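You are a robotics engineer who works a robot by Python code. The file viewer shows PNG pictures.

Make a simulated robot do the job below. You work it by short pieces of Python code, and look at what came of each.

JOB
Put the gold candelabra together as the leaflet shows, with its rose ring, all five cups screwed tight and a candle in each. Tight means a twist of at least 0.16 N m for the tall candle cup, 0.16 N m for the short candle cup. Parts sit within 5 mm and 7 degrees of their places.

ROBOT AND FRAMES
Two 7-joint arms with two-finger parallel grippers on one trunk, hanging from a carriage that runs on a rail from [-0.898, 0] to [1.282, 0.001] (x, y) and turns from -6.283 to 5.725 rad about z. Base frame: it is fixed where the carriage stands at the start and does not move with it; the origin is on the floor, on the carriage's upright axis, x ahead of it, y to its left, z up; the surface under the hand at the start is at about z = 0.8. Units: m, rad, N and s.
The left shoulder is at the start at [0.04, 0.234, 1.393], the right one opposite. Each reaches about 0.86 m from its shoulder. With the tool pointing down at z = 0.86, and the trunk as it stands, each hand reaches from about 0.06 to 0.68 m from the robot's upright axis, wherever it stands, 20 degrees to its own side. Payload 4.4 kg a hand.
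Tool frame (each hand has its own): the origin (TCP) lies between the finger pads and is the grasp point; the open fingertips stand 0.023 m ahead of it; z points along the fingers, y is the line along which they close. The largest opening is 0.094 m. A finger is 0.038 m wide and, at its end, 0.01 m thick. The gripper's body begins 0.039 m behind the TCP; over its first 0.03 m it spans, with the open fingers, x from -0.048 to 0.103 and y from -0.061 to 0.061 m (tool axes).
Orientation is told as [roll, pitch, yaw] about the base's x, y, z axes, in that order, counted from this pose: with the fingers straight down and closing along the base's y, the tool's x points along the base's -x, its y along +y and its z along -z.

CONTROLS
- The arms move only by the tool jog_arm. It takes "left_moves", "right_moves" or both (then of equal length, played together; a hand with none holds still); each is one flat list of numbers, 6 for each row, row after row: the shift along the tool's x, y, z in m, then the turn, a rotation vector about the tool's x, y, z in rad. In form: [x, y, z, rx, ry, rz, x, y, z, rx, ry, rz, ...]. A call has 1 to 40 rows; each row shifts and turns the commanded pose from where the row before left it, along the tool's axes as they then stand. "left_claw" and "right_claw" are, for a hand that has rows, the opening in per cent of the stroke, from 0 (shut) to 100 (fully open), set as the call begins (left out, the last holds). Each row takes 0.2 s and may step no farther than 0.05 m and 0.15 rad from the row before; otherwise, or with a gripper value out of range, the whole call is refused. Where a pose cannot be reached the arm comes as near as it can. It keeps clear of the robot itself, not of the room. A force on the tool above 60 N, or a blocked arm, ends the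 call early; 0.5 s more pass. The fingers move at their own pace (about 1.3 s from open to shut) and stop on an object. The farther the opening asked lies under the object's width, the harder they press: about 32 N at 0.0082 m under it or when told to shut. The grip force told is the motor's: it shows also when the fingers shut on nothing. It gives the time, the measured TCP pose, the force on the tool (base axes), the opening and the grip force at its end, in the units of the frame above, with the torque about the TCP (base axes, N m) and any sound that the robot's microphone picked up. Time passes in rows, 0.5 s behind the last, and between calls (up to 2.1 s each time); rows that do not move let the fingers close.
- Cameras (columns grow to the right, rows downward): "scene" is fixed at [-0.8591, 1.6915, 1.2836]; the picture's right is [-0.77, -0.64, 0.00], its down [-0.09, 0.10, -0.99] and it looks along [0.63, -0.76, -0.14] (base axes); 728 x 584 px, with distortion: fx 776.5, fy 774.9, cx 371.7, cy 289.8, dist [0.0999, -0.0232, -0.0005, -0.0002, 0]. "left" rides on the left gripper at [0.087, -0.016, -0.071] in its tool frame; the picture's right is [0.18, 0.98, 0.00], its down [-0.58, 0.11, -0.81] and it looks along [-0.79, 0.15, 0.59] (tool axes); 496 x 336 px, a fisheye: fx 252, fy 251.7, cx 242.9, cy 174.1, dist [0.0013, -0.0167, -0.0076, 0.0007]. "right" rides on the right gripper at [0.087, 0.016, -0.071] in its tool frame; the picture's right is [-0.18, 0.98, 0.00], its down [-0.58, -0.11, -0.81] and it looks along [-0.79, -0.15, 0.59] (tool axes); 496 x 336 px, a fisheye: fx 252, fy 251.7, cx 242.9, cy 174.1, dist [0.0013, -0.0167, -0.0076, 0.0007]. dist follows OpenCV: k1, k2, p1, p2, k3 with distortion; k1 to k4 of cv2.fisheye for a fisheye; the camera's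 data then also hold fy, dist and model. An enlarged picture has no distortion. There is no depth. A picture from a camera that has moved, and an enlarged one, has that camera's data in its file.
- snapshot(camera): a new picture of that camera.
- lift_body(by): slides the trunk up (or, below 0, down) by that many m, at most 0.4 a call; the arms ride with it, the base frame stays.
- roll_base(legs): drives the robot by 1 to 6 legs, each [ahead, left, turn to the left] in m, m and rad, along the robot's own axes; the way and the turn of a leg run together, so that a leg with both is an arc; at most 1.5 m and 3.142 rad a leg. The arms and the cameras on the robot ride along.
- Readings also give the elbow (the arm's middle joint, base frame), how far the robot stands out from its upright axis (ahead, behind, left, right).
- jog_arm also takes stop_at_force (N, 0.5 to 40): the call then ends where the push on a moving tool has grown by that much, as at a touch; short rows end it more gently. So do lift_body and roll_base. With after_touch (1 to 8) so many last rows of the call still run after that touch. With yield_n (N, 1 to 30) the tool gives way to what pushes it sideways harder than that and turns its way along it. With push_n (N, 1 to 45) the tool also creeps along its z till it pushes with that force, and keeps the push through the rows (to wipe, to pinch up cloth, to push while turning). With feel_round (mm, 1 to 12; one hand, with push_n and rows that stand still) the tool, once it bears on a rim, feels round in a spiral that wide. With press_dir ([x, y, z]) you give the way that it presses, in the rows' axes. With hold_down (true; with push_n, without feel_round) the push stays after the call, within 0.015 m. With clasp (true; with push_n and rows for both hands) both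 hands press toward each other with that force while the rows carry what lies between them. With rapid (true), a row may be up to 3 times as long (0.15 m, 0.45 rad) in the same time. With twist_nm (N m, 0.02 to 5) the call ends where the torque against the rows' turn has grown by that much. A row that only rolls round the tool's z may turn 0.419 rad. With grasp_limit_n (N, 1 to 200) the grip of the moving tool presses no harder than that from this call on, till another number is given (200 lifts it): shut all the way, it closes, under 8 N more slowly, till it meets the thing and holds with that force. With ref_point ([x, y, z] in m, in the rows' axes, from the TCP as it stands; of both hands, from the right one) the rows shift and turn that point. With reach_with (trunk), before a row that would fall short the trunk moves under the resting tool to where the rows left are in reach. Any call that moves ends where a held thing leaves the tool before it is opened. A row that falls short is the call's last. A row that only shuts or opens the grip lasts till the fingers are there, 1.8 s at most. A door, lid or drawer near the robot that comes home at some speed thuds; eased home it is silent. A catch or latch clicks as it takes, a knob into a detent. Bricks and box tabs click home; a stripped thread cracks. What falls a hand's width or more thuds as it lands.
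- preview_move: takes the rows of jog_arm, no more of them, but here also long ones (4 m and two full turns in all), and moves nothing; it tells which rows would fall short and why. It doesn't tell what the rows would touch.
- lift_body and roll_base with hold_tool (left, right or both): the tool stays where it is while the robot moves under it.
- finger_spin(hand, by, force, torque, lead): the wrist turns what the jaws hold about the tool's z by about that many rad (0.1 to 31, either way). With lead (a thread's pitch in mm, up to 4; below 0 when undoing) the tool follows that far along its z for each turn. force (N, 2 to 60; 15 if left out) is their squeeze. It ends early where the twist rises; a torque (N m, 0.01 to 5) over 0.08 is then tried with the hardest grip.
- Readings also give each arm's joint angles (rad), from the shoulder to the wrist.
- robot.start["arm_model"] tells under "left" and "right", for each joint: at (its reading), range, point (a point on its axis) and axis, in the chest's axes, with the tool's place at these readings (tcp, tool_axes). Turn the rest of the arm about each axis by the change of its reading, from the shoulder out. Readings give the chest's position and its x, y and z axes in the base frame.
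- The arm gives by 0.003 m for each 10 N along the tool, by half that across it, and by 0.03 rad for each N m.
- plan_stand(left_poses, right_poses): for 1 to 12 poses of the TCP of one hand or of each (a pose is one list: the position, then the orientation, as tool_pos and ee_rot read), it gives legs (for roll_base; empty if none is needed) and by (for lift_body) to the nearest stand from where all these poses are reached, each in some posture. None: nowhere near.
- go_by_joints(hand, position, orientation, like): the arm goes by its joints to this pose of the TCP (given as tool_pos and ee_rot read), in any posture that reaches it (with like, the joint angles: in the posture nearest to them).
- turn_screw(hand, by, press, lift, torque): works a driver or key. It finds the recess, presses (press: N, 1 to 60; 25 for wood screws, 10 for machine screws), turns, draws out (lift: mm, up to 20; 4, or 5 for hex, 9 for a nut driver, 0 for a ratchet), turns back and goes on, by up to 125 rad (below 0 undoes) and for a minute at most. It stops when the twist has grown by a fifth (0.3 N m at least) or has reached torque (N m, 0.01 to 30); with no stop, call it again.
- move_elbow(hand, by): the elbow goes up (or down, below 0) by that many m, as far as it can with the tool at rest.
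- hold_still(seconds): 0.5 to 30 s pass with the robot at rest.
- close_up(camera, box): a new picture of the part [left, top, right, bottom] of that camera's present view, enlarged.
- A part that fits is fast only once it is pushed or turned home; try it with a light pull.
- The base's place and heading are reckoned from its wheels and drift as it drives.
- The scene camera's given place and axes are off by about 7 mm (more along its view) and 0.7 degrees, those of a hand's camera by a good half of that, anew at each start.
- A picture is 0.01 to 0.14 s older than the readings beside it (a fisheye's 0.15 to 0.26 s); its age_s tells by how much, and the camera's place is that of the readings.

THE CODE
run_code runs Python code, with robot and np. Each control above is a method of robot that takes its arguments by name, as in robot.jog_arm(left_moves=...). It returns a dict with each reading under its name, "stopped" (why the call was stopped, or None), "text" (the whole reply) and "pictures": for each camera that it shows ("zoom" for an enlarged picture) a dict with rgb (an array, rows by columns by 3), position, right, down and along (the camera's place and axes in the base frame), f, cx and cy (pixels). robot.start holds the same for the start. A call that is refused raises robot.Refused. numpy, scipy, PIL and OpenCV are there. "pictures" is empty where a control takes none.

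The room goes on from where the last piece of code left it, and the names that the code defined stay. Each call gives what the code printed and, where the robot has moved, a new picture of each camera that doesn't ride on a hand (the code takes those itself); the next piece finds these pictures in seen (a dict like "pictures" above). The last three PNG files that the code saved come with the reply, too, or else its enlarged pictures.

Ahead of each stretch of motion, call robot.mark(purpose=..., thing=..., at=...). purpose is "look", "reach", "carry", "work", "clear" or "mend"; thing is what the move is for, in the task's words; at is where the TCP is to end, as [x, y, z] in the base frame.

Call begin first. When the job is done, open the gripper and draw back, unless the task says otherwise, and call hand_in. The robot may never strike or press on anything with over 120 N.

Request:
begin()

```text
The code runs in /workdir/runs/start0.
time: 0.0
left_tool_pos: [0.4329, 0.1261, 1.1093]
left_ee_rot: [0.002, -0.001, 0.0]
left_ft_force: [0.1, 0.2, 0.1]
left_torque: [0.05, 0.01, 0.01]
left_gripper_width: 0.0941
left_gripper_force: 0.1
left_joint angles: [0.724, 0.489, -0.887, 2.033, 0.949, -2.011, 1.14]
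left_elbow: [0.2826, 0.3893, 1.1474]
right_tool_pos: [0.4388, -0.325, 1.0766]
right_ee_rot: [0.0, 0.0, 0.0]
right_ft_force: [0.1, -0.2, 0.5]
right_torque: [-0.01, 0.01, 0.02]
right_gripper_width: 0.0942
right_gripper_force: 0.1
right_joint angles: [0.487, 0.901, -0.611, 1.988, 1.025, -1.782, 0.717]
right_elbow: [0.1748, -0.5146, 1.1867]
trunk travel left (down, up): [-0.53, 0.24]
robot x, y, heading: [-0.0022, 0.0004, -0.004]
stands out: [0.492, 0.094, 0.468, 0.601]
chest position: [0.0007, 0.0012, 1.3936]
chest axes: [[1.0, 0.0, 0.0], [0.0, 1.0, 0.0], [0.0, 0.0, 1.0]]
at 0 s; pictures: scene
```

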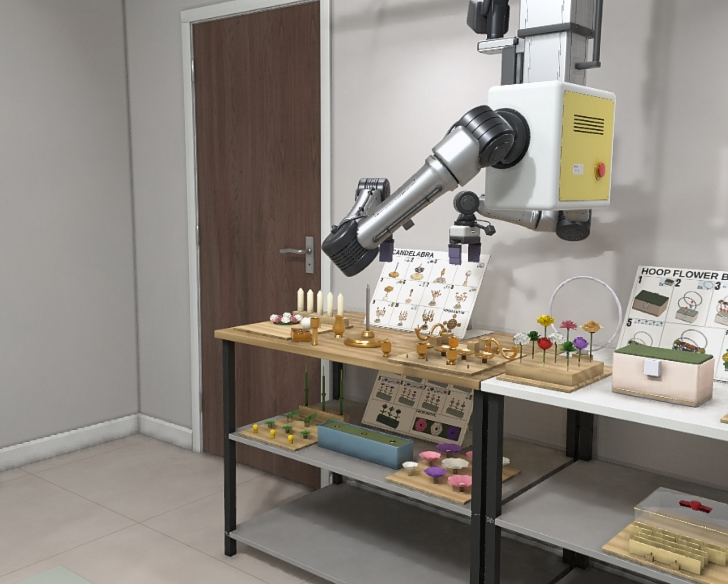

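```python
from PIL import Image
import cv2, json
print(robot.start.keys())
print(robot.start['arm_model'])
def save(p,name,scale=1):
    im=Image.fromarray(p['rgb'])
    if scale!=1: im=im.resize((int(im.width*scale),int(im.height*scale)),Image.LANCZOS)
    im.save(name)
r=robot.close_up(camera='scene',box=[360,240,500,345]); z=r['pictures']['zoom']; save(z,'leaf.png'); print({k:v for k,v in z.items() if k!='rgb'}, z['rgb'].shape)
L0=robot.snapshot(camera='left')['pictures']['left']; save(L0,'l.png',2)
R0=robot.snapshot(camera='right')['pictures']['right']; save(R0,'r.png',2)
print({k:v for k,v in L0.items() if k!='rgb'})
```

```text
dict_keys(['stopped', 'text', 'time', 'left_tool_pos', 'left_ee_rot', 'left_ft_force', 'left_torque', 'left_gripper_width', 'left_gripper_force', 'left_joint angles', 'left_elbow', 'right_tool_pos', 'right_ee_rot', 'right_ft_force', 'right_torque', 'right_gripper_width', 'right_gripper_force', 'right_joint angles', 'right_elbow', 'trunk travel left (down, up)', 'robot x, y, heading', 'stands out', 'chest position', 'chest axes', 'pictures', 'arm_model'])
{'left': {'at': [0.72414, 0.48904, -0.88698, 2.03278, 0.94911, -2.0101, 1.139], 'range': [[-1.15192, 2.96706], [-0.40143, 2.56563], [-2.56563, 2.56563], [0.03491, 2.51327], [-2.86234, 2.86234], [-2.00713, 2.00713], [-3.00197, 3.00197]], 'point': [[0.04, 0.1614, 0.0], [0.04, 0.2344, 0.0], [0.1057, 0.2871, -0.0743], [0.2813, 0.3889, -0.2431], [0.3471, 0.3069, -0.2153], [0.431, 0.125, -0.1212], [0.431, 0.125, -0.1762]], 'axis': [[0.0, -1.0, 0.0], [0.7491, 0.0, 0.6624], [-0.5848, -0.4698, 0.6613], [-0.3841, -0.5577, -0.7358], [-0.3789, 0.822, -0.4252], [-0.9081, -0.4187, -0.0001], [-0.0001, -0.0001, 1.0]], 'slides': [False, False, False, False, False, False, False], 'tcp': [0.431, 0.125, -0.2832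], 'tool_axes': [[-1.0, -0.0002, -0.0001], [-0.0002, 1.0, 0.0001], [0.0001, 0.0001, -1.0]]}, 'right': {'at': [0.48677, 0.90059, -0.61069, 1.98828, 1.02416, -1.7825, 0.71733], 'range': [[-1.15192, 2.96706], [-0.40143, 2.56563], [-2.56563, 2.56563], [0.03491, 2.51327], [-2.86234, 2.86234], [-2.00713, 2.00713], [-3.00197, 3.00197]], 'point': [[0.04, -0.1614, 0.0], [0.04, -0.2343, 0.0], [0.0726, -0.3224, -0.0617], [0.178, -0.5167, -0.206], [0.2749, -0.4676, -0.2], [0.4378, -0.3252, -0.1536], [0.4379, -0.3252, -0.2086]], 'axis': [[0.0, -1.0, 0.0], [-0.8838, 0.0, -0.4678], [0.2906, -0.7837, -0.549], [0.2064, -0.5089, 0.8357], [0.7363, 0.6433, 0.2099], [0.6578, -0.7532, 0.0009], [0.0004, -0.0008, -1.0]], 'slides': [False, False, False, False, False, False, False], 'tcp': [0.4379, -0.3253, -0.3156], 'tool_axes': [[-1.0, -0.0007, -0.0004], [-0.0007, 1.0, -0.0008], [0.0004, -0.0008, -1.0]]}}
{'position': array([-0.8591,  1.6915,  1.2836]), 'right': array([-0.7699, -0.6381,  0.    ]), 'down': array([-0.0864,  0.1042, -0.9908]), 'along': array([ 0.6323, -0.7628, -0.1354]), 'f': 4046.5, 'cx': 60.9, 'cy': 276.3, 'age_s': 0.089} (581, 728, 3)
{'position': array([0.3437, 0.1089, 1.1799]), 'right': array([-1.843e-01,  9.829e-01,  6.000e-04]), 'down': array([0.5814, 0.1085, 0.8063]), 'along': array([ 0.7925,  0.149 , -0.5914]), 'f': 252.0, 'cx': 242.9, 'cy': 174.1, 'fy': 251.7, 'dist': array([ 0.0013, -0.0167, -0.0076,  0.0007]), 'model': 'fisheye', 'age_s': 0.242}
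at 0 s; pictures: leaf.png, l.png, r.png
```

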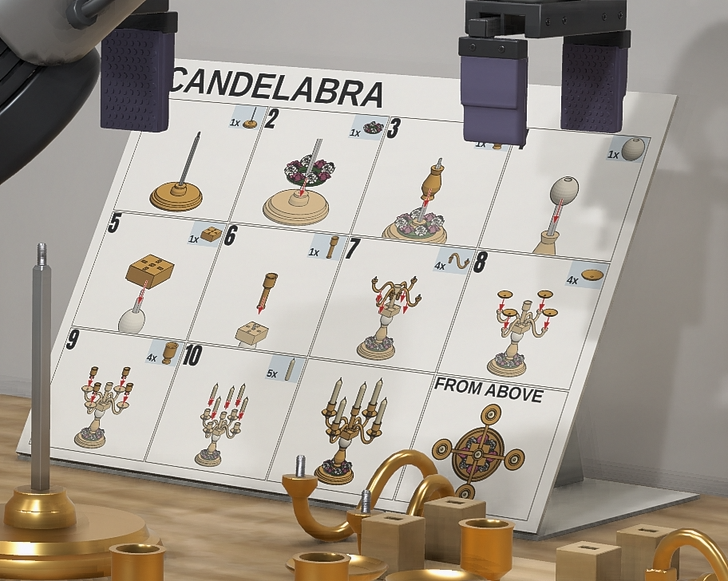

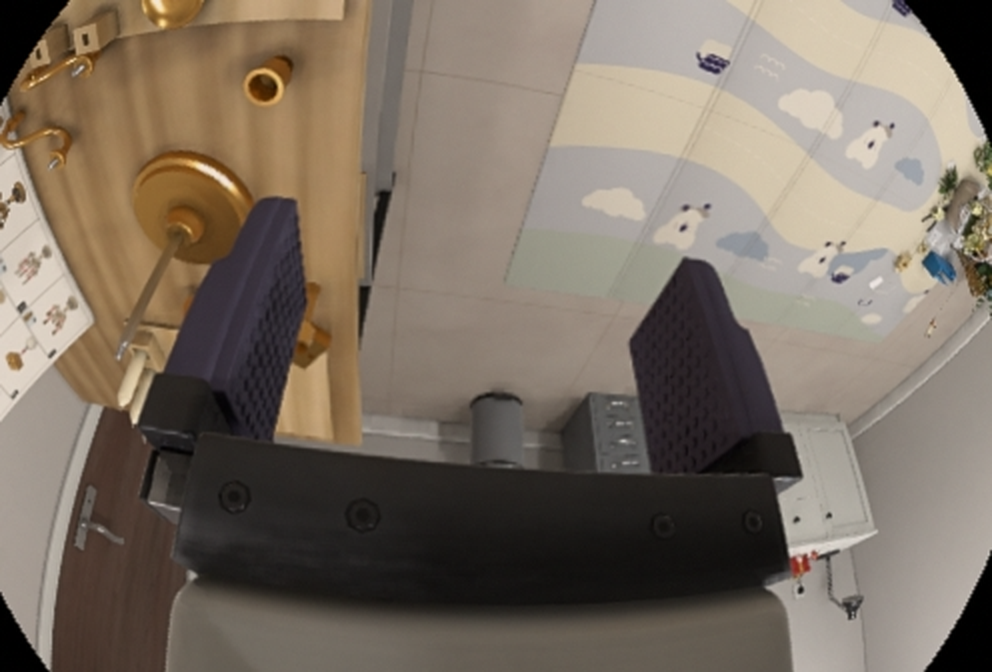

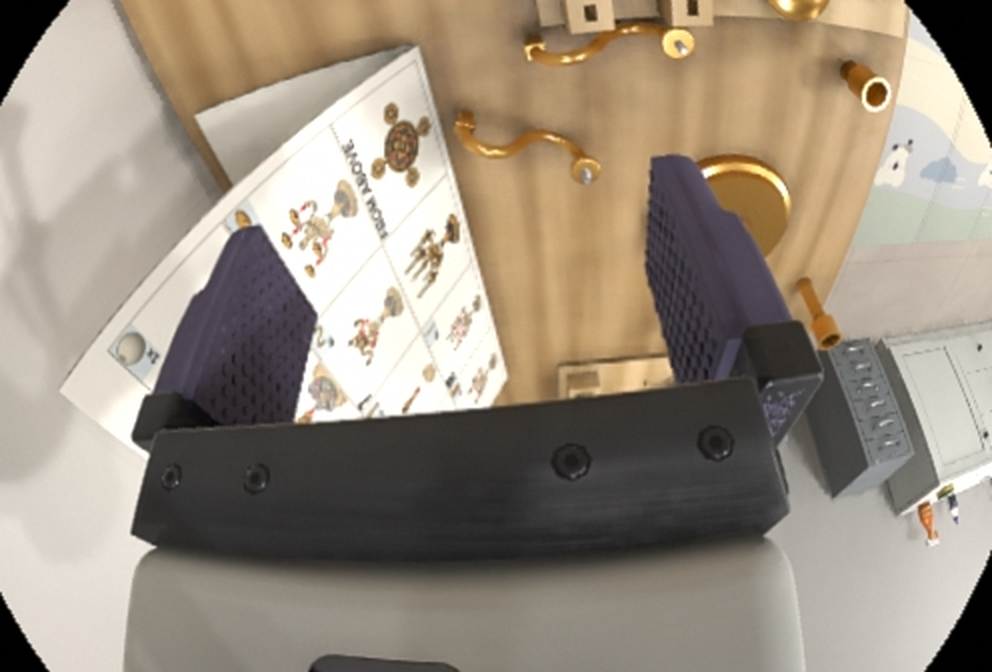

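```python
def zoom(cam,box,name=None):
    z=robot.close_up(camera=cam,box=box)['pictures']['zoom']
    if name: save(z,name)
    return z
Z1=zoom('scene',[375,255,435,303],'a.png')
Z2=zoom('scene',[425,255,490,307],'b.png')
Z3=zoom('scene',[365,295,425,343],'c.png')
```

```text
at 0 s; pictures: a.png, b.png, c.png
```

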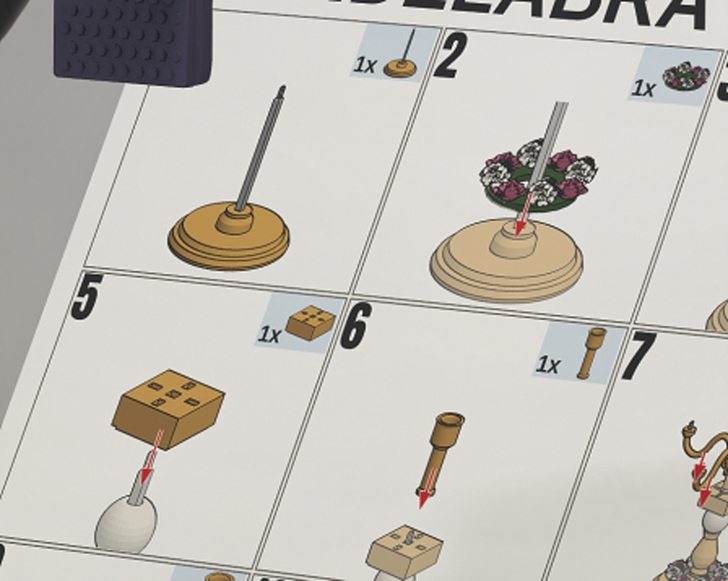

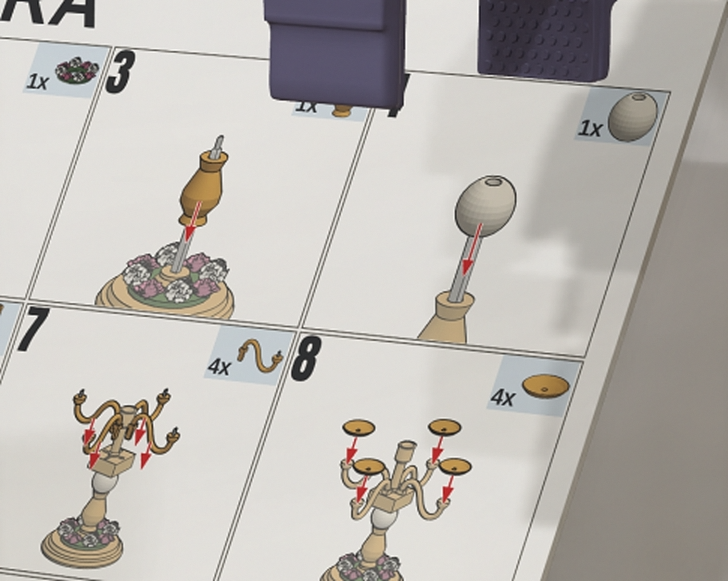

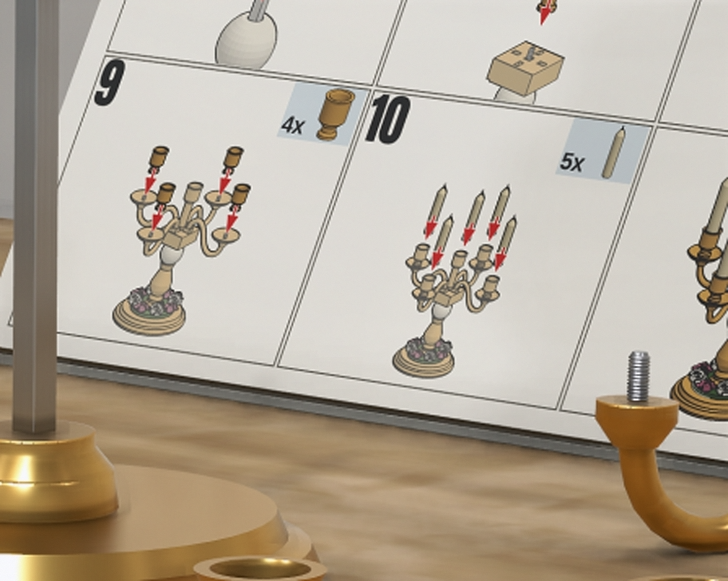

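```python
Z4=zoom('scene',[235,270,355,366],'a.png')
Z5=zoom('scene',[320,270,440,366],'b.png')
Z6=zoom('scene',[400,300,530,400],'c.png')
```

```text
at 0 s; pictures: a.png, b.png, c.png
```

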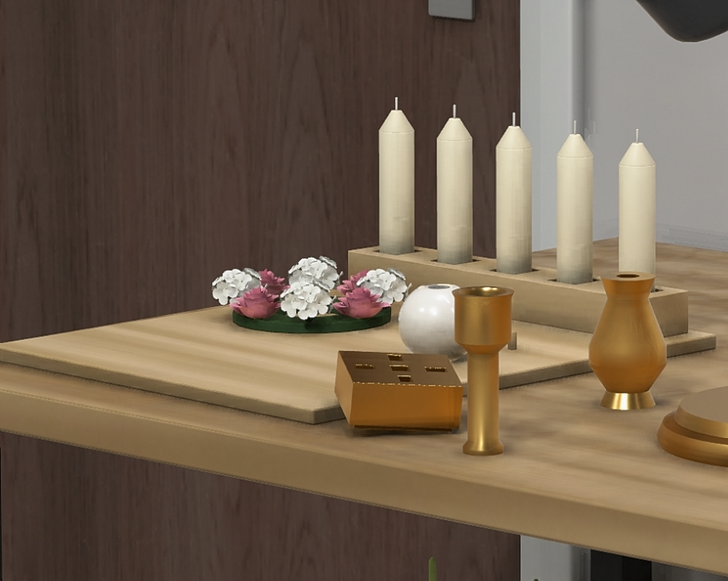

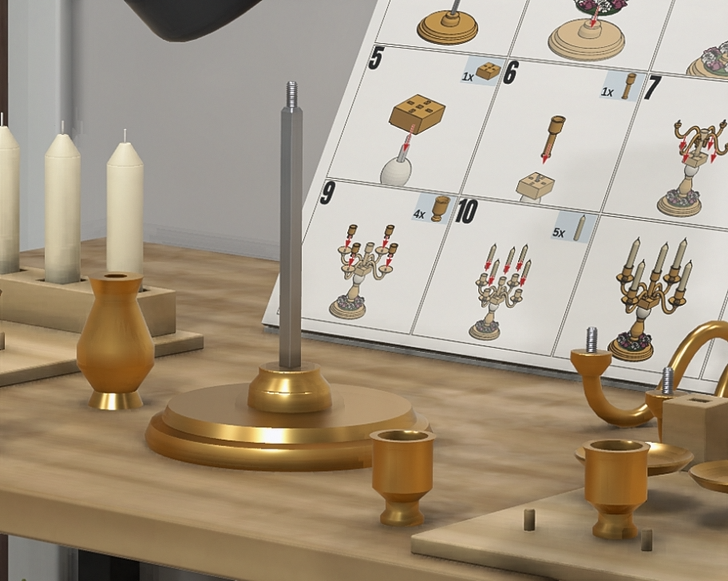

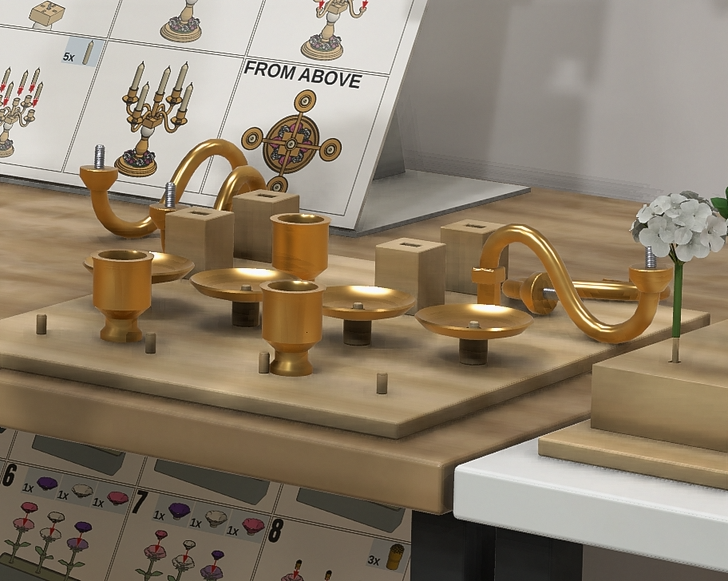

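```python
Z7=zoom('scene',[470,325,530,373],'a.png')
Z8=zoom('scene',[405,315,465,363],'b.png')
Z9=zoom('scene',[410,290,470,338],'c.png')
```

```text
at 0 s; pictures: a.png, b.png, c.png
```

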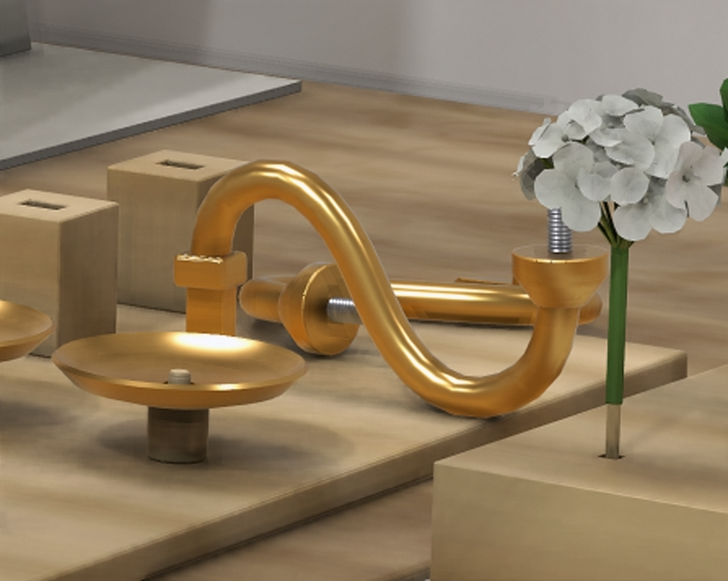

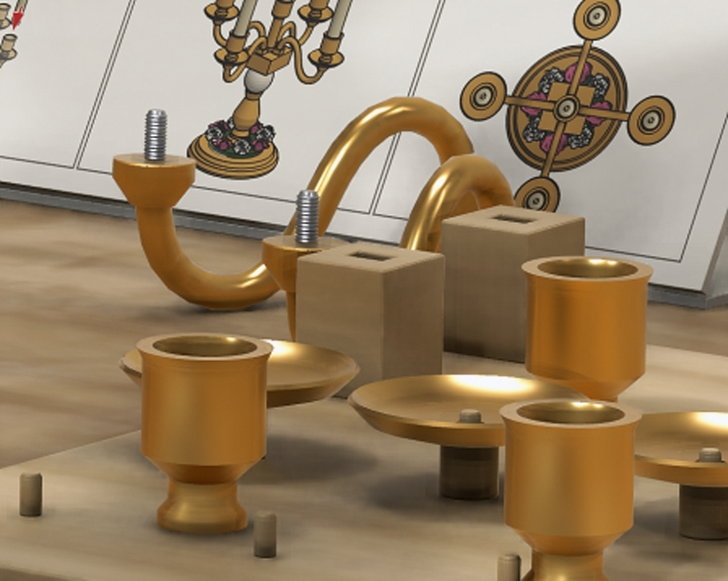

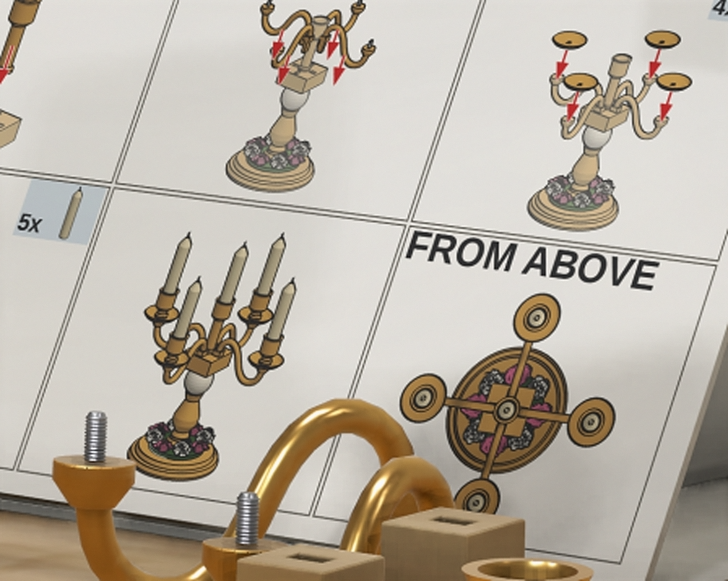

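```python
Z10=zoom('scene',[262,300,322,348],'a.png')
Z11=zoom('scene',[285,305,345,353],'b.png')
Z12=zoom('scene',[335,278,395,360],'c.png')
```

```text
at 0 s; pictures: a.png, b.png, c.png
```

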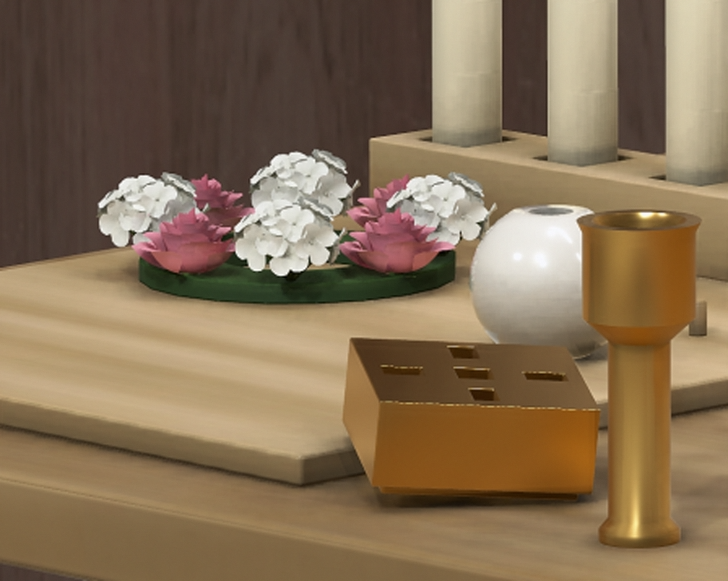

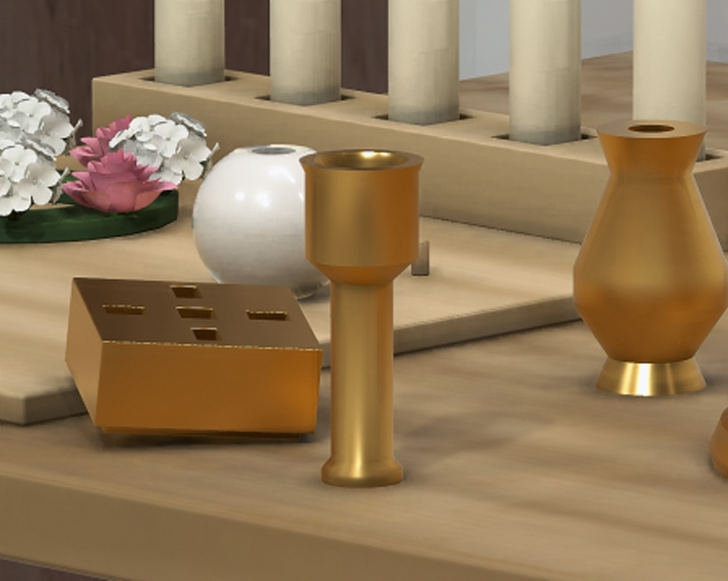

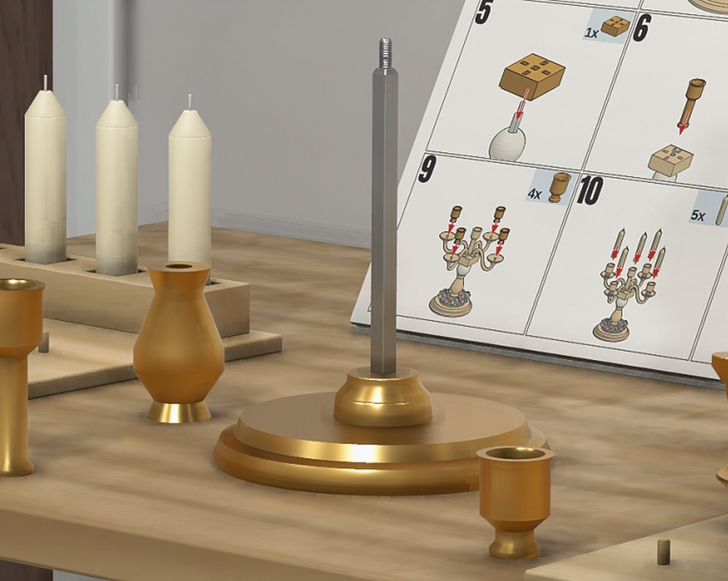

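```python
ZR1=zoom('right',[200,0,400,120],'a.png')
ZL1=zoom('left',[0,0,180,200],'b.png')
ZR2=zoom('right',[130,10,270,200],'c.png')
print({k:v for k,v in ZR1.items() if k!='rgb'})
```

```text
{'position': array([ 0.3513, -0.3089,  1.1481]), 'right': array([ 0.1832,  0.9831, -0.0014]), 'down': array([ 0.58  , -0.1069,  0.8076]), 'along': array([ 0.7938, -0.1486, -0.5898]), 'f': 435.3, 'cx': 90.2, 'cy': 520.8, 'age_s': 0.186}
at 0 s; pictures: a.png, b.png, c.png
```

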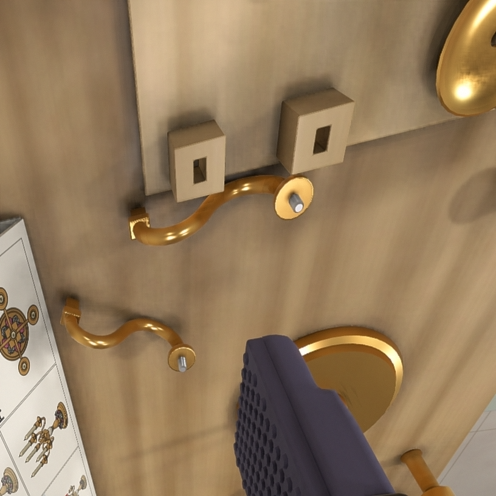

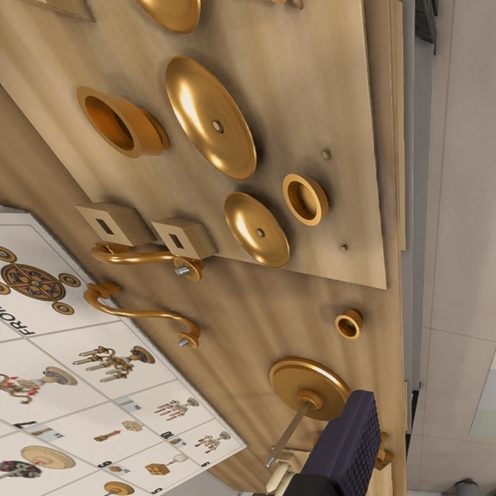

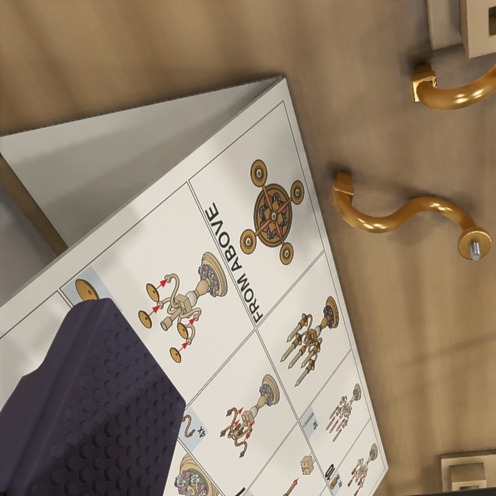

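```python
from scipy.spatial.transform import Rotation as Rot
np.set_printoptions(precision=4,suppress=True,linewidth=160)
def ray(p,u,v):
    f=p['f']; fy=p.get('fy',f)
    if p.get('model')=='fisheye':
        K=np.array([[f,0,p['cx']],[0,fy,p['cy']],[0,0,1.]])
        xd=(u-p['cx'])/f; yd=(v-p['cy'])/fy
        td=np.hypot(xd,yd); k=p['dist']; t=td
        for _ in range(20):
            t=td/(1+k[0]*t**2+k[1]*t**4+k[2]*t**6+k[3]*t**8)
        d=np.array([np.sin(t)*xd/max(td,1e-9),np.sin(t)*yd/max(td,1e-9),np.cos(t)])
    elif 'dist' in p and p['dist'] is not None and np.any(p['dist']):
        K=np.array([[f,0,p['cx']],[0,fy,p['cy']],[0,0,1.]])
        q=cv2.undistortPoints(np.array([[[u,v]]],float),K,np.array(p['dist'],float))[0,0]
        d=np.array([q[0],q[1],1.])
    else:
        d=np.array([(u-p['cx'])/f,(v-p['cy'])/fy,1.])
    w=d[0]*np.array(p['right'])+d[1]*np.array(p['down'])+d[2]*np.array(p['along'])
    return np.array(p['position'],float),w/np.linalg.norm(w)
def proj(p,X):
    X=np.atleast_2d(X)-np.array(p['position'])
    c=np.stack([X@p['right'],X@p['down'],X@p['along']],1)
    f=p['f']; fy=p.get('fy',f)
    if p.get('model')=='fisheye':
        r=np.hypot(c[:,0],c[:,1]); t=np.arctan2(r,c[:,2]); k=p['dist']
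        td=t*(1+k[0]*t**2+k[1]*t**4+k[2]*t**6+k[3]*t**8)
        x=c[:,0]/np.maximum(r,1e-12)*td; y=c[:,1]/np.maximum(r,1e-12)*td
    else:
        x=c[:,0]/c[:,2]; y=c[:,1]/c[:,2]
        if 'dist' in p and p['dist'] is not None and np.any(p['dist']):
            k1,k2,p1,p2,k3=p['dist']; r2=x*x+y*y; g=1+k1*r2+k2*r2**2+k3*r2**3
            x,y=x*g+2*p1*x*y+p2*(r2+2*x*x), y*g+p1*(r2+2*y*y)+2*p2*x*y
    out=np.stack([x*f+p['cx'],y*fy+p['cy']],1)
    return out if len(out)>1 else out[0]
def onz(p,u,v,z):
    o,d=ray(p,u,v); return o+d*(z-o[2])/d[2]
def tri(*obs):
    A=np.zeros((3,3)); b=np.zeros(3); rs=[]
    for p,u,v in obs:
        o,d=ray(p,u,v); M=np.eye(3)-np.outer(d,d); A+=M; b+=M@o; rs.append((o,M))
    X=np.linalg.solve(A,b)
    return X,np.array([np.linalg.norm(M@(X-o)) for o,M in rs])
print('rod tip',tri((Z12,385,40),(ZL1,268,466)))
print('arm A stud',tri((Z8,156,111),(ZL1,181,344),(ZR1,183,368)))
print('arm B stud',tri((Z8,307,191),(ZL1,178,271),(ZR1,299,208)))
print('block1 top',tri((Z8,371,255),(ZL1,177,241),(ZR1,322,139)))
print('block2 top',tri((Z8,513,218),(ZL1,104,227),(ZR1,199,171)))
print('cup on table',tri((Z12,515,453),(ZL1,346,325),(R0,875/2,93/2)))
print('cup tray1',tri((Z8,203,345),(ZL1,302,200)))
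print('cup tray back',tri((Z8,587,268),(ZL1,107,122)))
print('dish',tri((Z8,470,411),(ZL1,217,126)))
for n,(p,u,v,z) in dict(base=(Z12,383,455,.8),vase=(Z12,178,415,.8),tall=(Z11,362,475,.8),hub=(Z11,195,415,.8),ring=(Z10,298,280,.808),ball=(Z10,550,350,.808)).items():
    print(n,onz(p,u,v,z))
```

```text
rod tip (array([ 0.6856, -0.1507,  0.9757]), array([0.0025, 0.0025]))
arm A stud (array([ 0.576 , -0.2745,  0.8423]), array([0.0038, 0.004 , 0.0036]))
arm B stud (array([ 0.4766, -0.2047,  0.8438]), array([0.0049, 0.0043, 0.0041]))
block1 top (array([ 0.4497, -0.1945,  0.8324]), array([0.0049, 0.0044, 0.0052]))
block2 top (array([ 0.452 , -0.262 ,  0.8323]), array([0.0061, 0.0053, 0.0053]))
cup on table (array([ 0.5068, -0.0285,  0.8315]), array([0.0038, 0.0035, 0.0049]))
cup tray1 (array([ 0.3939, -0.0429,  0.8402]), array([0.0024, 0.0024]))
cup tray back (array([ 0.3798, -0.1854,  0.8401]), array([0.0051, 0.0051]))
dish (array([ 0.3648, -0.111 ,  0.8179]), array([0.0031, 0.0031]))
base [ 0.6469 -0.1062  0.8   ]
vase [ 0.7753 -0.1156  0.8   ]
tall [0.7512 0.0191 0.8   ]
hub [ 0.8373 -0.0082  0.8   ]
ring [ 1.0459 -0.1481  0.808 ]
ball [ 0.9151 -0.1167  0.808 ]
at 0 s; pictures: none, as the robot has not moved
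```

```python
G1=zoom('scene',[420,185,520,275],'a.png')
G2=zoom('scene',[310,170,430,285],'b.png')
G3=zoom('scene',[300,0,728,340],'c.png')
S0=robot.start['pictures']['scene']
print(proj(S0,np.array([[0.4329, 0.1261, 1.1093],[0.4388, -0.325, 1.0766]])))
```

```text
[[373.2919 250.9219]
 [465.3766 251.6926]]
at 0 s; pictures: a.png, b.png, c.png
```

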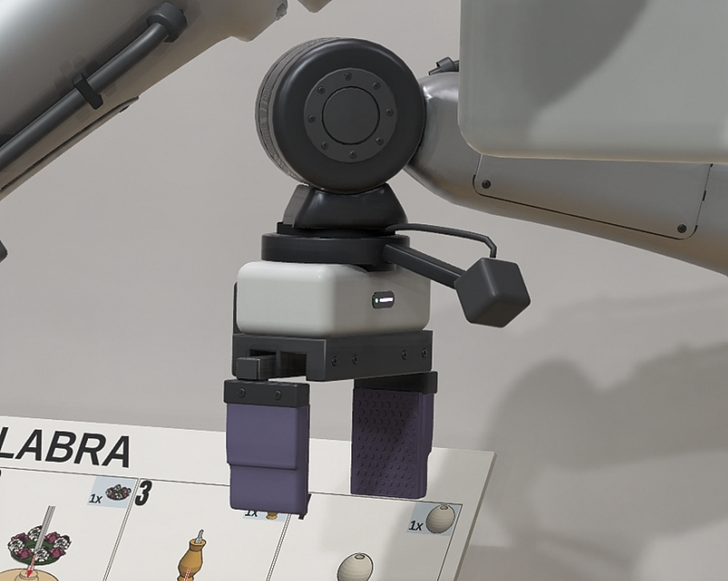

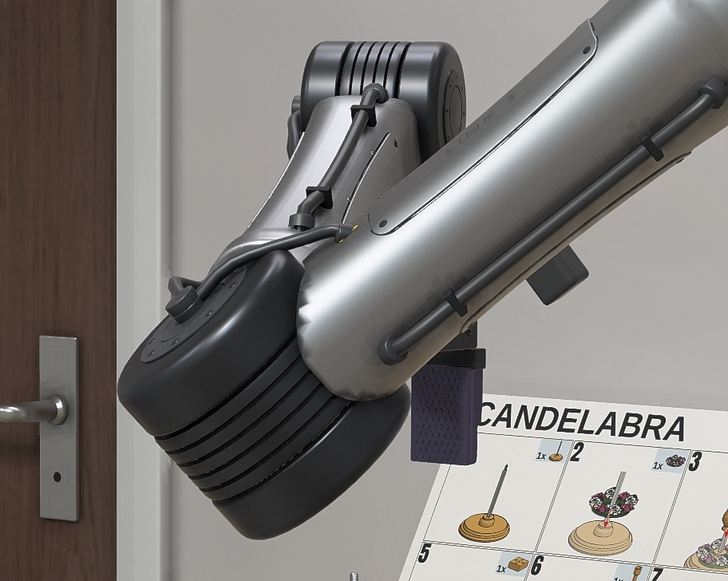

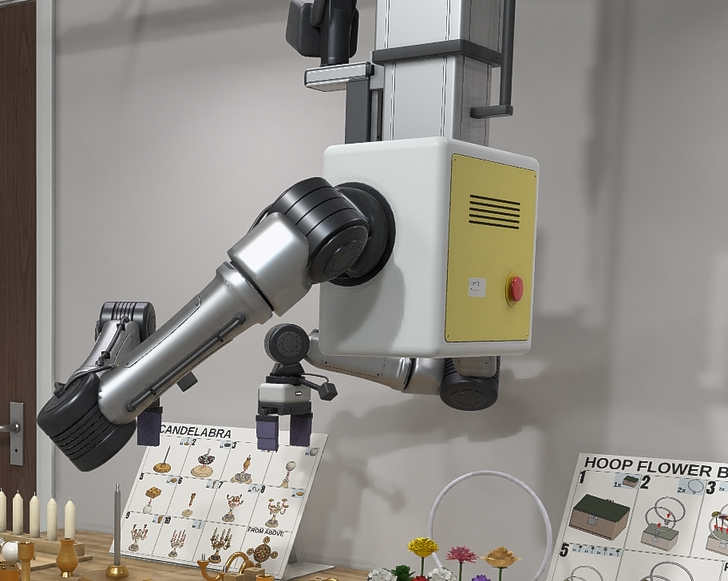

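```python
ZR3=zoom('right',[20,10,270,230],'a.png')
ZL2=zoom('left',[0,70,190,240],'b.png')
ZR4=zoom('right',[150,0,496,100],'c.png')
print(ZR4['rgb'].shape,ZR4['f'])
```

```text
(496, 496, 3) 189.4
at 0 s; pictures: a.png, b.png, c.png
```

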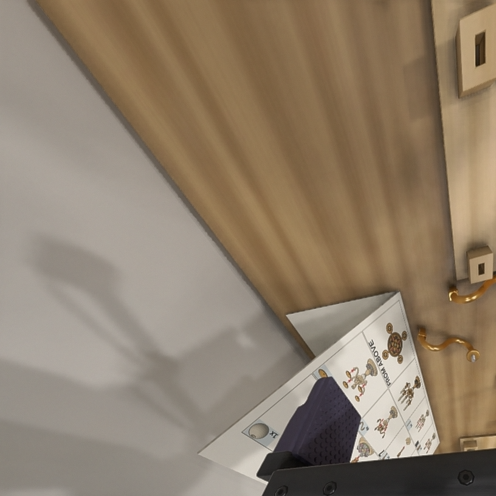

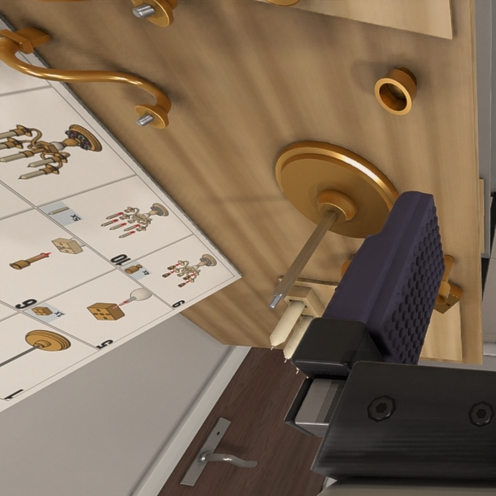

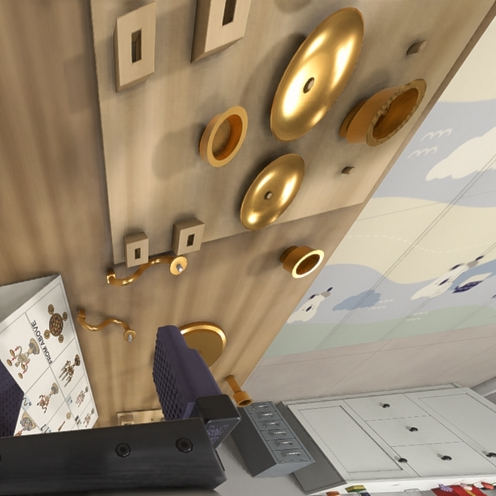

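```python
LEAF=z
pts=dict(
 studA=[(Z8,156,111),(ZL2,141,123),(ZR1,183,368)],
 studB=[(Z8,307,191),(ZL2,137,14),(ZR1,299,208)],
 blk1=[(Z8,371,255),(ZL1,177,241),(ZR1,322,139)],
 blk2=[(Z8,513,218),(ZL1,104,227),(ZR1,199,171)],
 cup0=[(Z12,515,453),(ZL2,393,96),(ZR4,308,263)],
 cup1=[(Z8,203,345),(ZL1,302,200),(ZR4,398,112)],
 cup2=[(Z8,587,268),(ZL1,107,122),(ZR4,224,136)],
 dish2=[(Z8,470,411),(ZL1,217,126),(ZR4,309,85)],
)
for k,o in pts.items():
    X,e=tri(*o[1:]); print(k,X,e,'scene resid px(native)',(proj(o[0][0],X)-np.array(o[0][1:]))*776.5/o[0][0]['f'])
print('leaflet right-bottom corner',onz(ZR3,401,292,.803),'left-bottom',onz(ZL2,243,278,.803))
print('leaflet top right',tri((ZR3,198,453),(LEAF,677,94)))
print('table back edge',onz(ZR3,100,82,.8),onz(ZR3,280,310,.8))
print('table front edge',onz(ZL2,478,100,.8),onz(ZL2,481,350,.8))
print('base',onz(ZL2,333,212,.835), 'tall', onz(ZR4,231,380,.8))
```

```text
studA [ 0.5725 -0.2747  0.8467] [0.0033 0.0033] scene resid px(native) [ 2.05   -1.5301]
studB [ 0.4741 -0.2062  0.8486] [0.0036 0.0036] scene resid px(native) [ 2.4627 -1.9884]
blk1 [ 0.447  -0.1959  0.8361] [0.0036 0.0036] scene resid px(native) [ 2.5527 -1.6288]
blk2 [ 0.4486 -0.2628  0.8376] [0.0035 0.0035] scene resid px(native) [ 2.8951 -2.3384]
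cup0 [ 0.5048 -0.0288  0.8345] [0.0048 0.0048] scene resid px(native) [ 1.8732 -0.8761]
cup1 [ 0.3871 -0.0424  0.8447] [0.0042 0.0042] scene resid px(native) [ 2.6789 -1.3492]
cup2 [ 0.3721 -0.1864  0.8442] [0.0039 0.0039] scene resid px(native) [ 3.9201 -1.8153]
dish2 [ 0.3588 -0.1125  0.8196] [0.0036 0.0036] scene resid px(native) [ 3.0161 -0.6973]
leaflet right-bottom corner [ 0.4616 -0.375   0.803 ] left-bottom [ 0.8923 -0.3776  0.803 ]
Traceback (most recent call last):
  File "code10", line 16, in <module>
    print('leaflet top right',tri((ZR3,198,453),(LEAF,677,94)))
                              ~~~^^^^^^^^^^^^^^^^^^^^^^^^^^^^^
  File "code7", line 41, in tri
    o,d=ray(p,u,v); M=np.eye(3)-np.outer(d,d); A+=M; b+=M@o; rs.append((o,M))
        ~~~^^^^^^^
  File "code7", line 5, in ray
    f=p['f']; fy=p.get('fy',f)
      ~^^^^^
TypeError: 'float' object is not subscriptable
at 0 s; pictures: none, as the robot has not moved
```

```python
LEAF=zoom('scene',[360,240,500,345])
print('leaflet top right',tri((ZR3,198,453),(LEAF,677,94)))
print('table back edge',onz(ZR3,100,82,.8),onz(ZR3,280,310,.8))
print('table front edge',onz(ZL2,478,100,.8),onz(ZL2,481,350,.8))
print('base',onz(ZL2,333,212,.835), 'tall', onz(ZR4,231,380,.8))
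AM=robot.start['arm_model']
def fk(hand,q,full=False):
    m=AM[hand]; R=np.eye(3); t=np.zeros(3); P=[];A=[]
    for i in range(7):
        a=np.array(m['axis'][i]); a=a/np.linalg.norm(a); p=np.array(m['point'][i])
        P.append(R@p+t); A.append(R@a)
        Ri=Rot.from_rotvec(a*(q[i]-m['at'][i])).as_matrix()
        t=R@(p-Ri@p)+t; R=R@Ri
    T=np.array(m['tool_axes']).T
    pos=R@np.array(m['tcp'])+t; Rt=R@T
    if full: return pos,Rt,np.array(P),np.array(A)
    return pos,Rt
R0T=np.diag([-1.,1,-1])
def rpy2R(rpy): return Rot.from_euler('xyz',rpy).as_matrix()@R0T
def R2rpy(R): return Rot.from_matrix(R@R0T).as_euler('xyz')
def ik(hand,pos,R,q0,chest=(0,0,1.393),head=0,iters=150,null=0.0,qn=None):
    Rc=Rot.from_euler('z',head).as_matrix()
    pos=Rc.T@(np.array(pos)-np.array(chest)); R=Rc.T@R
    rg=np.array(AM[hand]['range']); q=np.array(q0,float)
    for it in range(iters):
        p,Rt,P,A=fk(hand,q,True)
        e=np.r_[pos-p,0.3*Rot.from_matrix(R@Rt.T).as_rotvec()]
        J=np.vstack([np.cross(A,p-P).T,0.3*A.T])
        if np.linalg.norm(e)<1e-5 and null==0: break
        free=np.ones(7)
        for _ in range(3):
            Jf=J*free
            Ji=Jf.T@np.linalg.inv(Jf@Jf.T+1e-4*np.eye(6))
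            dq=Ji@e
            if null and it<iters-15:
                mid=rg.mean(1) if qn is None else qn
                g=-((q-mid)/(rg[:,1]-rg[:,0])*2)**3
                dq+=null*(np.diag(free)-Ji@Jf)@g
            bad=((q+dq>rg[:,1])&(q>=rg[:,1]-1e-6))|((q+dq<rg[:,0])&(q<=rg[:,0]+1e-6))
            if not (bad&(free>0)).any(): break
            free[bad]=0
        s=np.abs(dq).max()
        if s>0.25: dq*=0.25/s
        q=np.clip(q+dq,rg[:,0],rg[:,1])
    p,Rt,P,A=fk(hand,q,True)
    err=np.linalg.norm(np.r_[pos-p,0.3*Rot.from_matrix(R@Rt.T).as_rotvec()])
    return q,err,(P@Rc.T+np.array(chest))
def toolR(az,tilt,flip=False):
    # fingers lean from straight down by tilt toward azimuth az; camera side up (flip: camera side down)
    h=np.array([np.cos(az),np.sin(az),0]); up=np.array([0,0,1.])
    z=np.sin(tilt)*h-np.cos(tilt)*up; x=np.cos(tilt)*h+np.sin(tilt)*up
    if flip: x=-x
    return np.stack([x,np.cross(z,x),z],1)
D=np.pi/180
qL=np.array(AM['left']['at']); qR=np.array(AM['right']['at'])
for bx in (0.3,0.45):
  for az in (-90,-60,-30,0):
    for nm,pos in (('ring',(1.0,-0.12,0.83)),('rod',(0.66,-0.13,1.0)),('rodlow',(0.66,-0.13,0.86))):
        q,e,P=ik('left',pos,toolR(az*D,60*D),qL,chest=(bx,0,1.393),null=0.5)
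        print(bx,az,nm,np.round(q,2),round(e,4),'elbow',P[3],'wrist',P[5])
```

```text
leaflet top right (array([ 0.4812, -0.5547,  1.0503]), array([0.0071, 0.0071]))
table back edge [ 0.2613 -0.5856  0.8   ] [ 0.4513 -0.5752  0.8   ]
table front edge [0.5141 0.0455 0.8   ] [1.1042 0.0366 0.8   ]
base [ 0.6721 -0.1395  0.835 ] tall [ 0.7738 -0.0113  0.8   ]
0.3 -90 ring [ 0.87 -0.32 -0.43  0.03  1.4  -0.96  1.18] 0.162 elbow [0.6272 0.1026 1.1898] wrist [0.8549 0.0063 0.9757]
0.3 -90 rod [ 0.2   0.08 -0.79  1.74  0.95 -1.06  2.28] 0.0 elbow [0.4356 0.2425 1.0297] wrist [0.66   0.0103 1.081 ]
0.3 -90 rodlow [ 0.23  0.08 -0.9   1.29  1.24 -0.76  1.87] 0.0 elbow [0.445  0.2392 1.0323] wrist [0.66   0.0103 0.941 ]
0.3 -60 ring [ 0.77 -0.37 -0.43  0.13  1.68 -0.51  1.25] 0.1354 elbow [0.6002 0.0875 1.1652] wrist [ 0.8177 -0.0337  0.9532]
0.3 -60 rod [-0.17 -0.21 -0.55  1.87  0.36 -0.96  2.42] 0.0 elbow [0.3031 0.1406 1.031 ] wrist [ 0.5898 -0.0085  1.081 ]
0.3 -60 rodlow [-0.12 -0.16 -0.53  1.43  0.65 -0.59  2.12] 0.0 elbow [0.323  0.1608 1.0249] wrist [ 0.5898 -0.0085  0.941 ]
0.3 -30 ring [ 0.73 -0.37 -0.11  0.23  1.67 -0.06  1.2 ] 0.0741 elbow [0.5943 0.0949 1.1541] wrist [ 0.8256 -0.0273  0.958 ]
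0.3 -30 rod [-0.38 -0.4  -0.56  1.85 -0.31 -0.66  2.89] 0.0 elbow [0.2399 0.0729 1.0688] wrist [ 0.5385 -0.0599  1.081 ]
0.3 -30 rodlow [-0.3  -0.4  -0.37  1.41 -0.13 -0.26  2.74] 0.0 elbow [0.2665 0.0777 1.0595] wrist [ 0.5385 -0.0599  0.941 ]
0.3 0 ring [ 0.88 -0.36 -0.39  0.03  1.38  0.53  2.09] 0.1532 elbow [0.6239 0.0903 1.1935] wrist [ 0.8484 -0.0184  0.982 ]
0.3 0 rod [-0.5  -0.4  -0.46  1.94 -0.38 -0.5   3.  ] 0.1154 elbow [0.2032 0.0752 1.0814] wrist [ 0.5154 -0.0205  1.0662]
0.3 0 rodlow [-0.38 -0.4  -0.27  1.47 -0.23 -0.11  3.  ] 0.1091 elbow [0.2411 0.0803 1.0649] wrist [ 0.5189 -0.024   0.9275]
0.45 -90 ring [ 0.79 -0.31 -0.26  0.03  1.32 -0.93  1.06] 0.0368 elbow [0.7621 0.1113 1.1649] wrist [0.9697 0.0155 0.9312]
0.45 -90 rod [-0.21  0.07 -0.81  2.05  0.65 -1.11  2.26] 0.0 elbow [0.4318 0.2369 1.0218] wrist [0.66   0.0103 1.081 ]
0.45 -90 rodlow [-0.14  0.12 -0.86  1.61  0.92 -0.75  1.95] 0.0 elbow [0.4566 0.2541 1.0192] wrist [0.66   0.0103 0.941 ]
0.45 -60 ring [ 0.52 -0.22 -0.55  0.52  1.49 -0.45  1.5 ] 0.0 elbow [0.6935 0.1353 1.0931] wrist [0.9298 0.0015 0.911 ]
0.45 -60 rod [-0.59 -0.16 -0.68  2.09  0.21 -0.83  2.33] 0.0 elbow [0.307  0.1553 1.0745] wrist [ 0.5898 -0.0085  1.081 ]
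0.45 -60 rodlow [-0.48 -0.12 -0.59  1.65  0.57 -0.49  2.03] 0.0 elbow [0.3413 0.1716 1.0537] wrist [ 0.5898 -0.0085  0.941 ]
0.45 -30 ring [ 0.34 -0.4  -0.16  0.68  0.32 -0.09  2.44] 0.0 elbow [0.6321 0.0834 1.0796] wrist [ 0.8785 -0.0499  0.911 ]
0.45 -30 rod [-0.87 -0.4  -0.65  2.   -0.35 -0.39  2.7 ] 0.0 elbow [0.2483 0.0706 1.1565] wrist [ 0.5385 -0.0599  1.081 ]
0.45 -30 rodlow [-0.69 -0.4  -0.42  1.57  0.33 -0.08  2.13] 0.0 elbow [0.2959 0.0762 1.1128] wrist [ 0.5385 -0.0599  0.941 ]
0.45 0 ring [ 0.62 -0.4  -1.31  0.28  2.32  0.74  1.97] 0.0014 elbow [0.6888 0.0602 1.1259] wrist [ 0.8591 -0.1191  0.912 ]
0.45 0 rod [-0.98 -0.4  -0.57  2.06 -0.48 -0.2   3.  ] 0.1035 elbow [0.2239 0.0724 1.1829] wrist [ 0.5142 -0.0294  1.0723]
0.45 0 rodlow [-0.34 -0.16 -1.03  1.38  1.67  1.04  1.53] 0.0 elbow [0.3846 0.1499 1.0424] wrist [ 0.5197 -0.13    0.941 ]
at 0 s; pictures: 026_zoom.png
```

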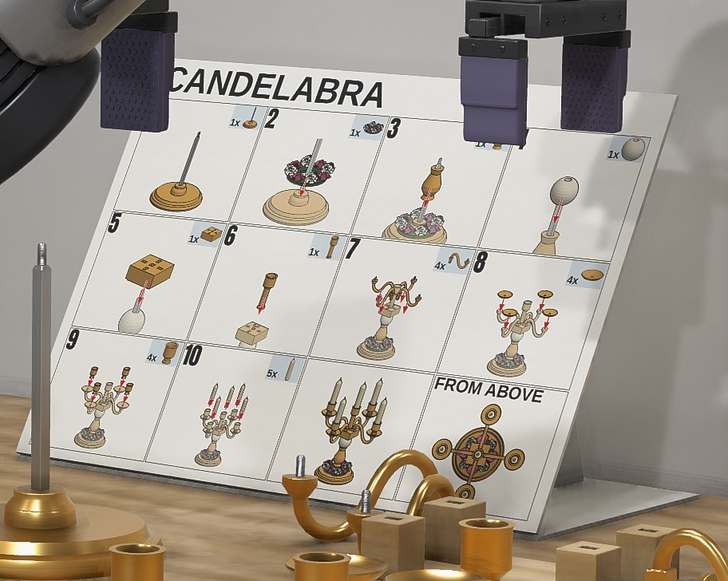

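```python
ZW=zoom('scene',[120,380,360,572],'a.png')
G4=zoom('scene',[440,225,495,269],'b.png')
G5=zoom('scene',[280,280,355,340],'c.png')
```

```text
at 0 s; pictures: a.png, b.png, c.png
```

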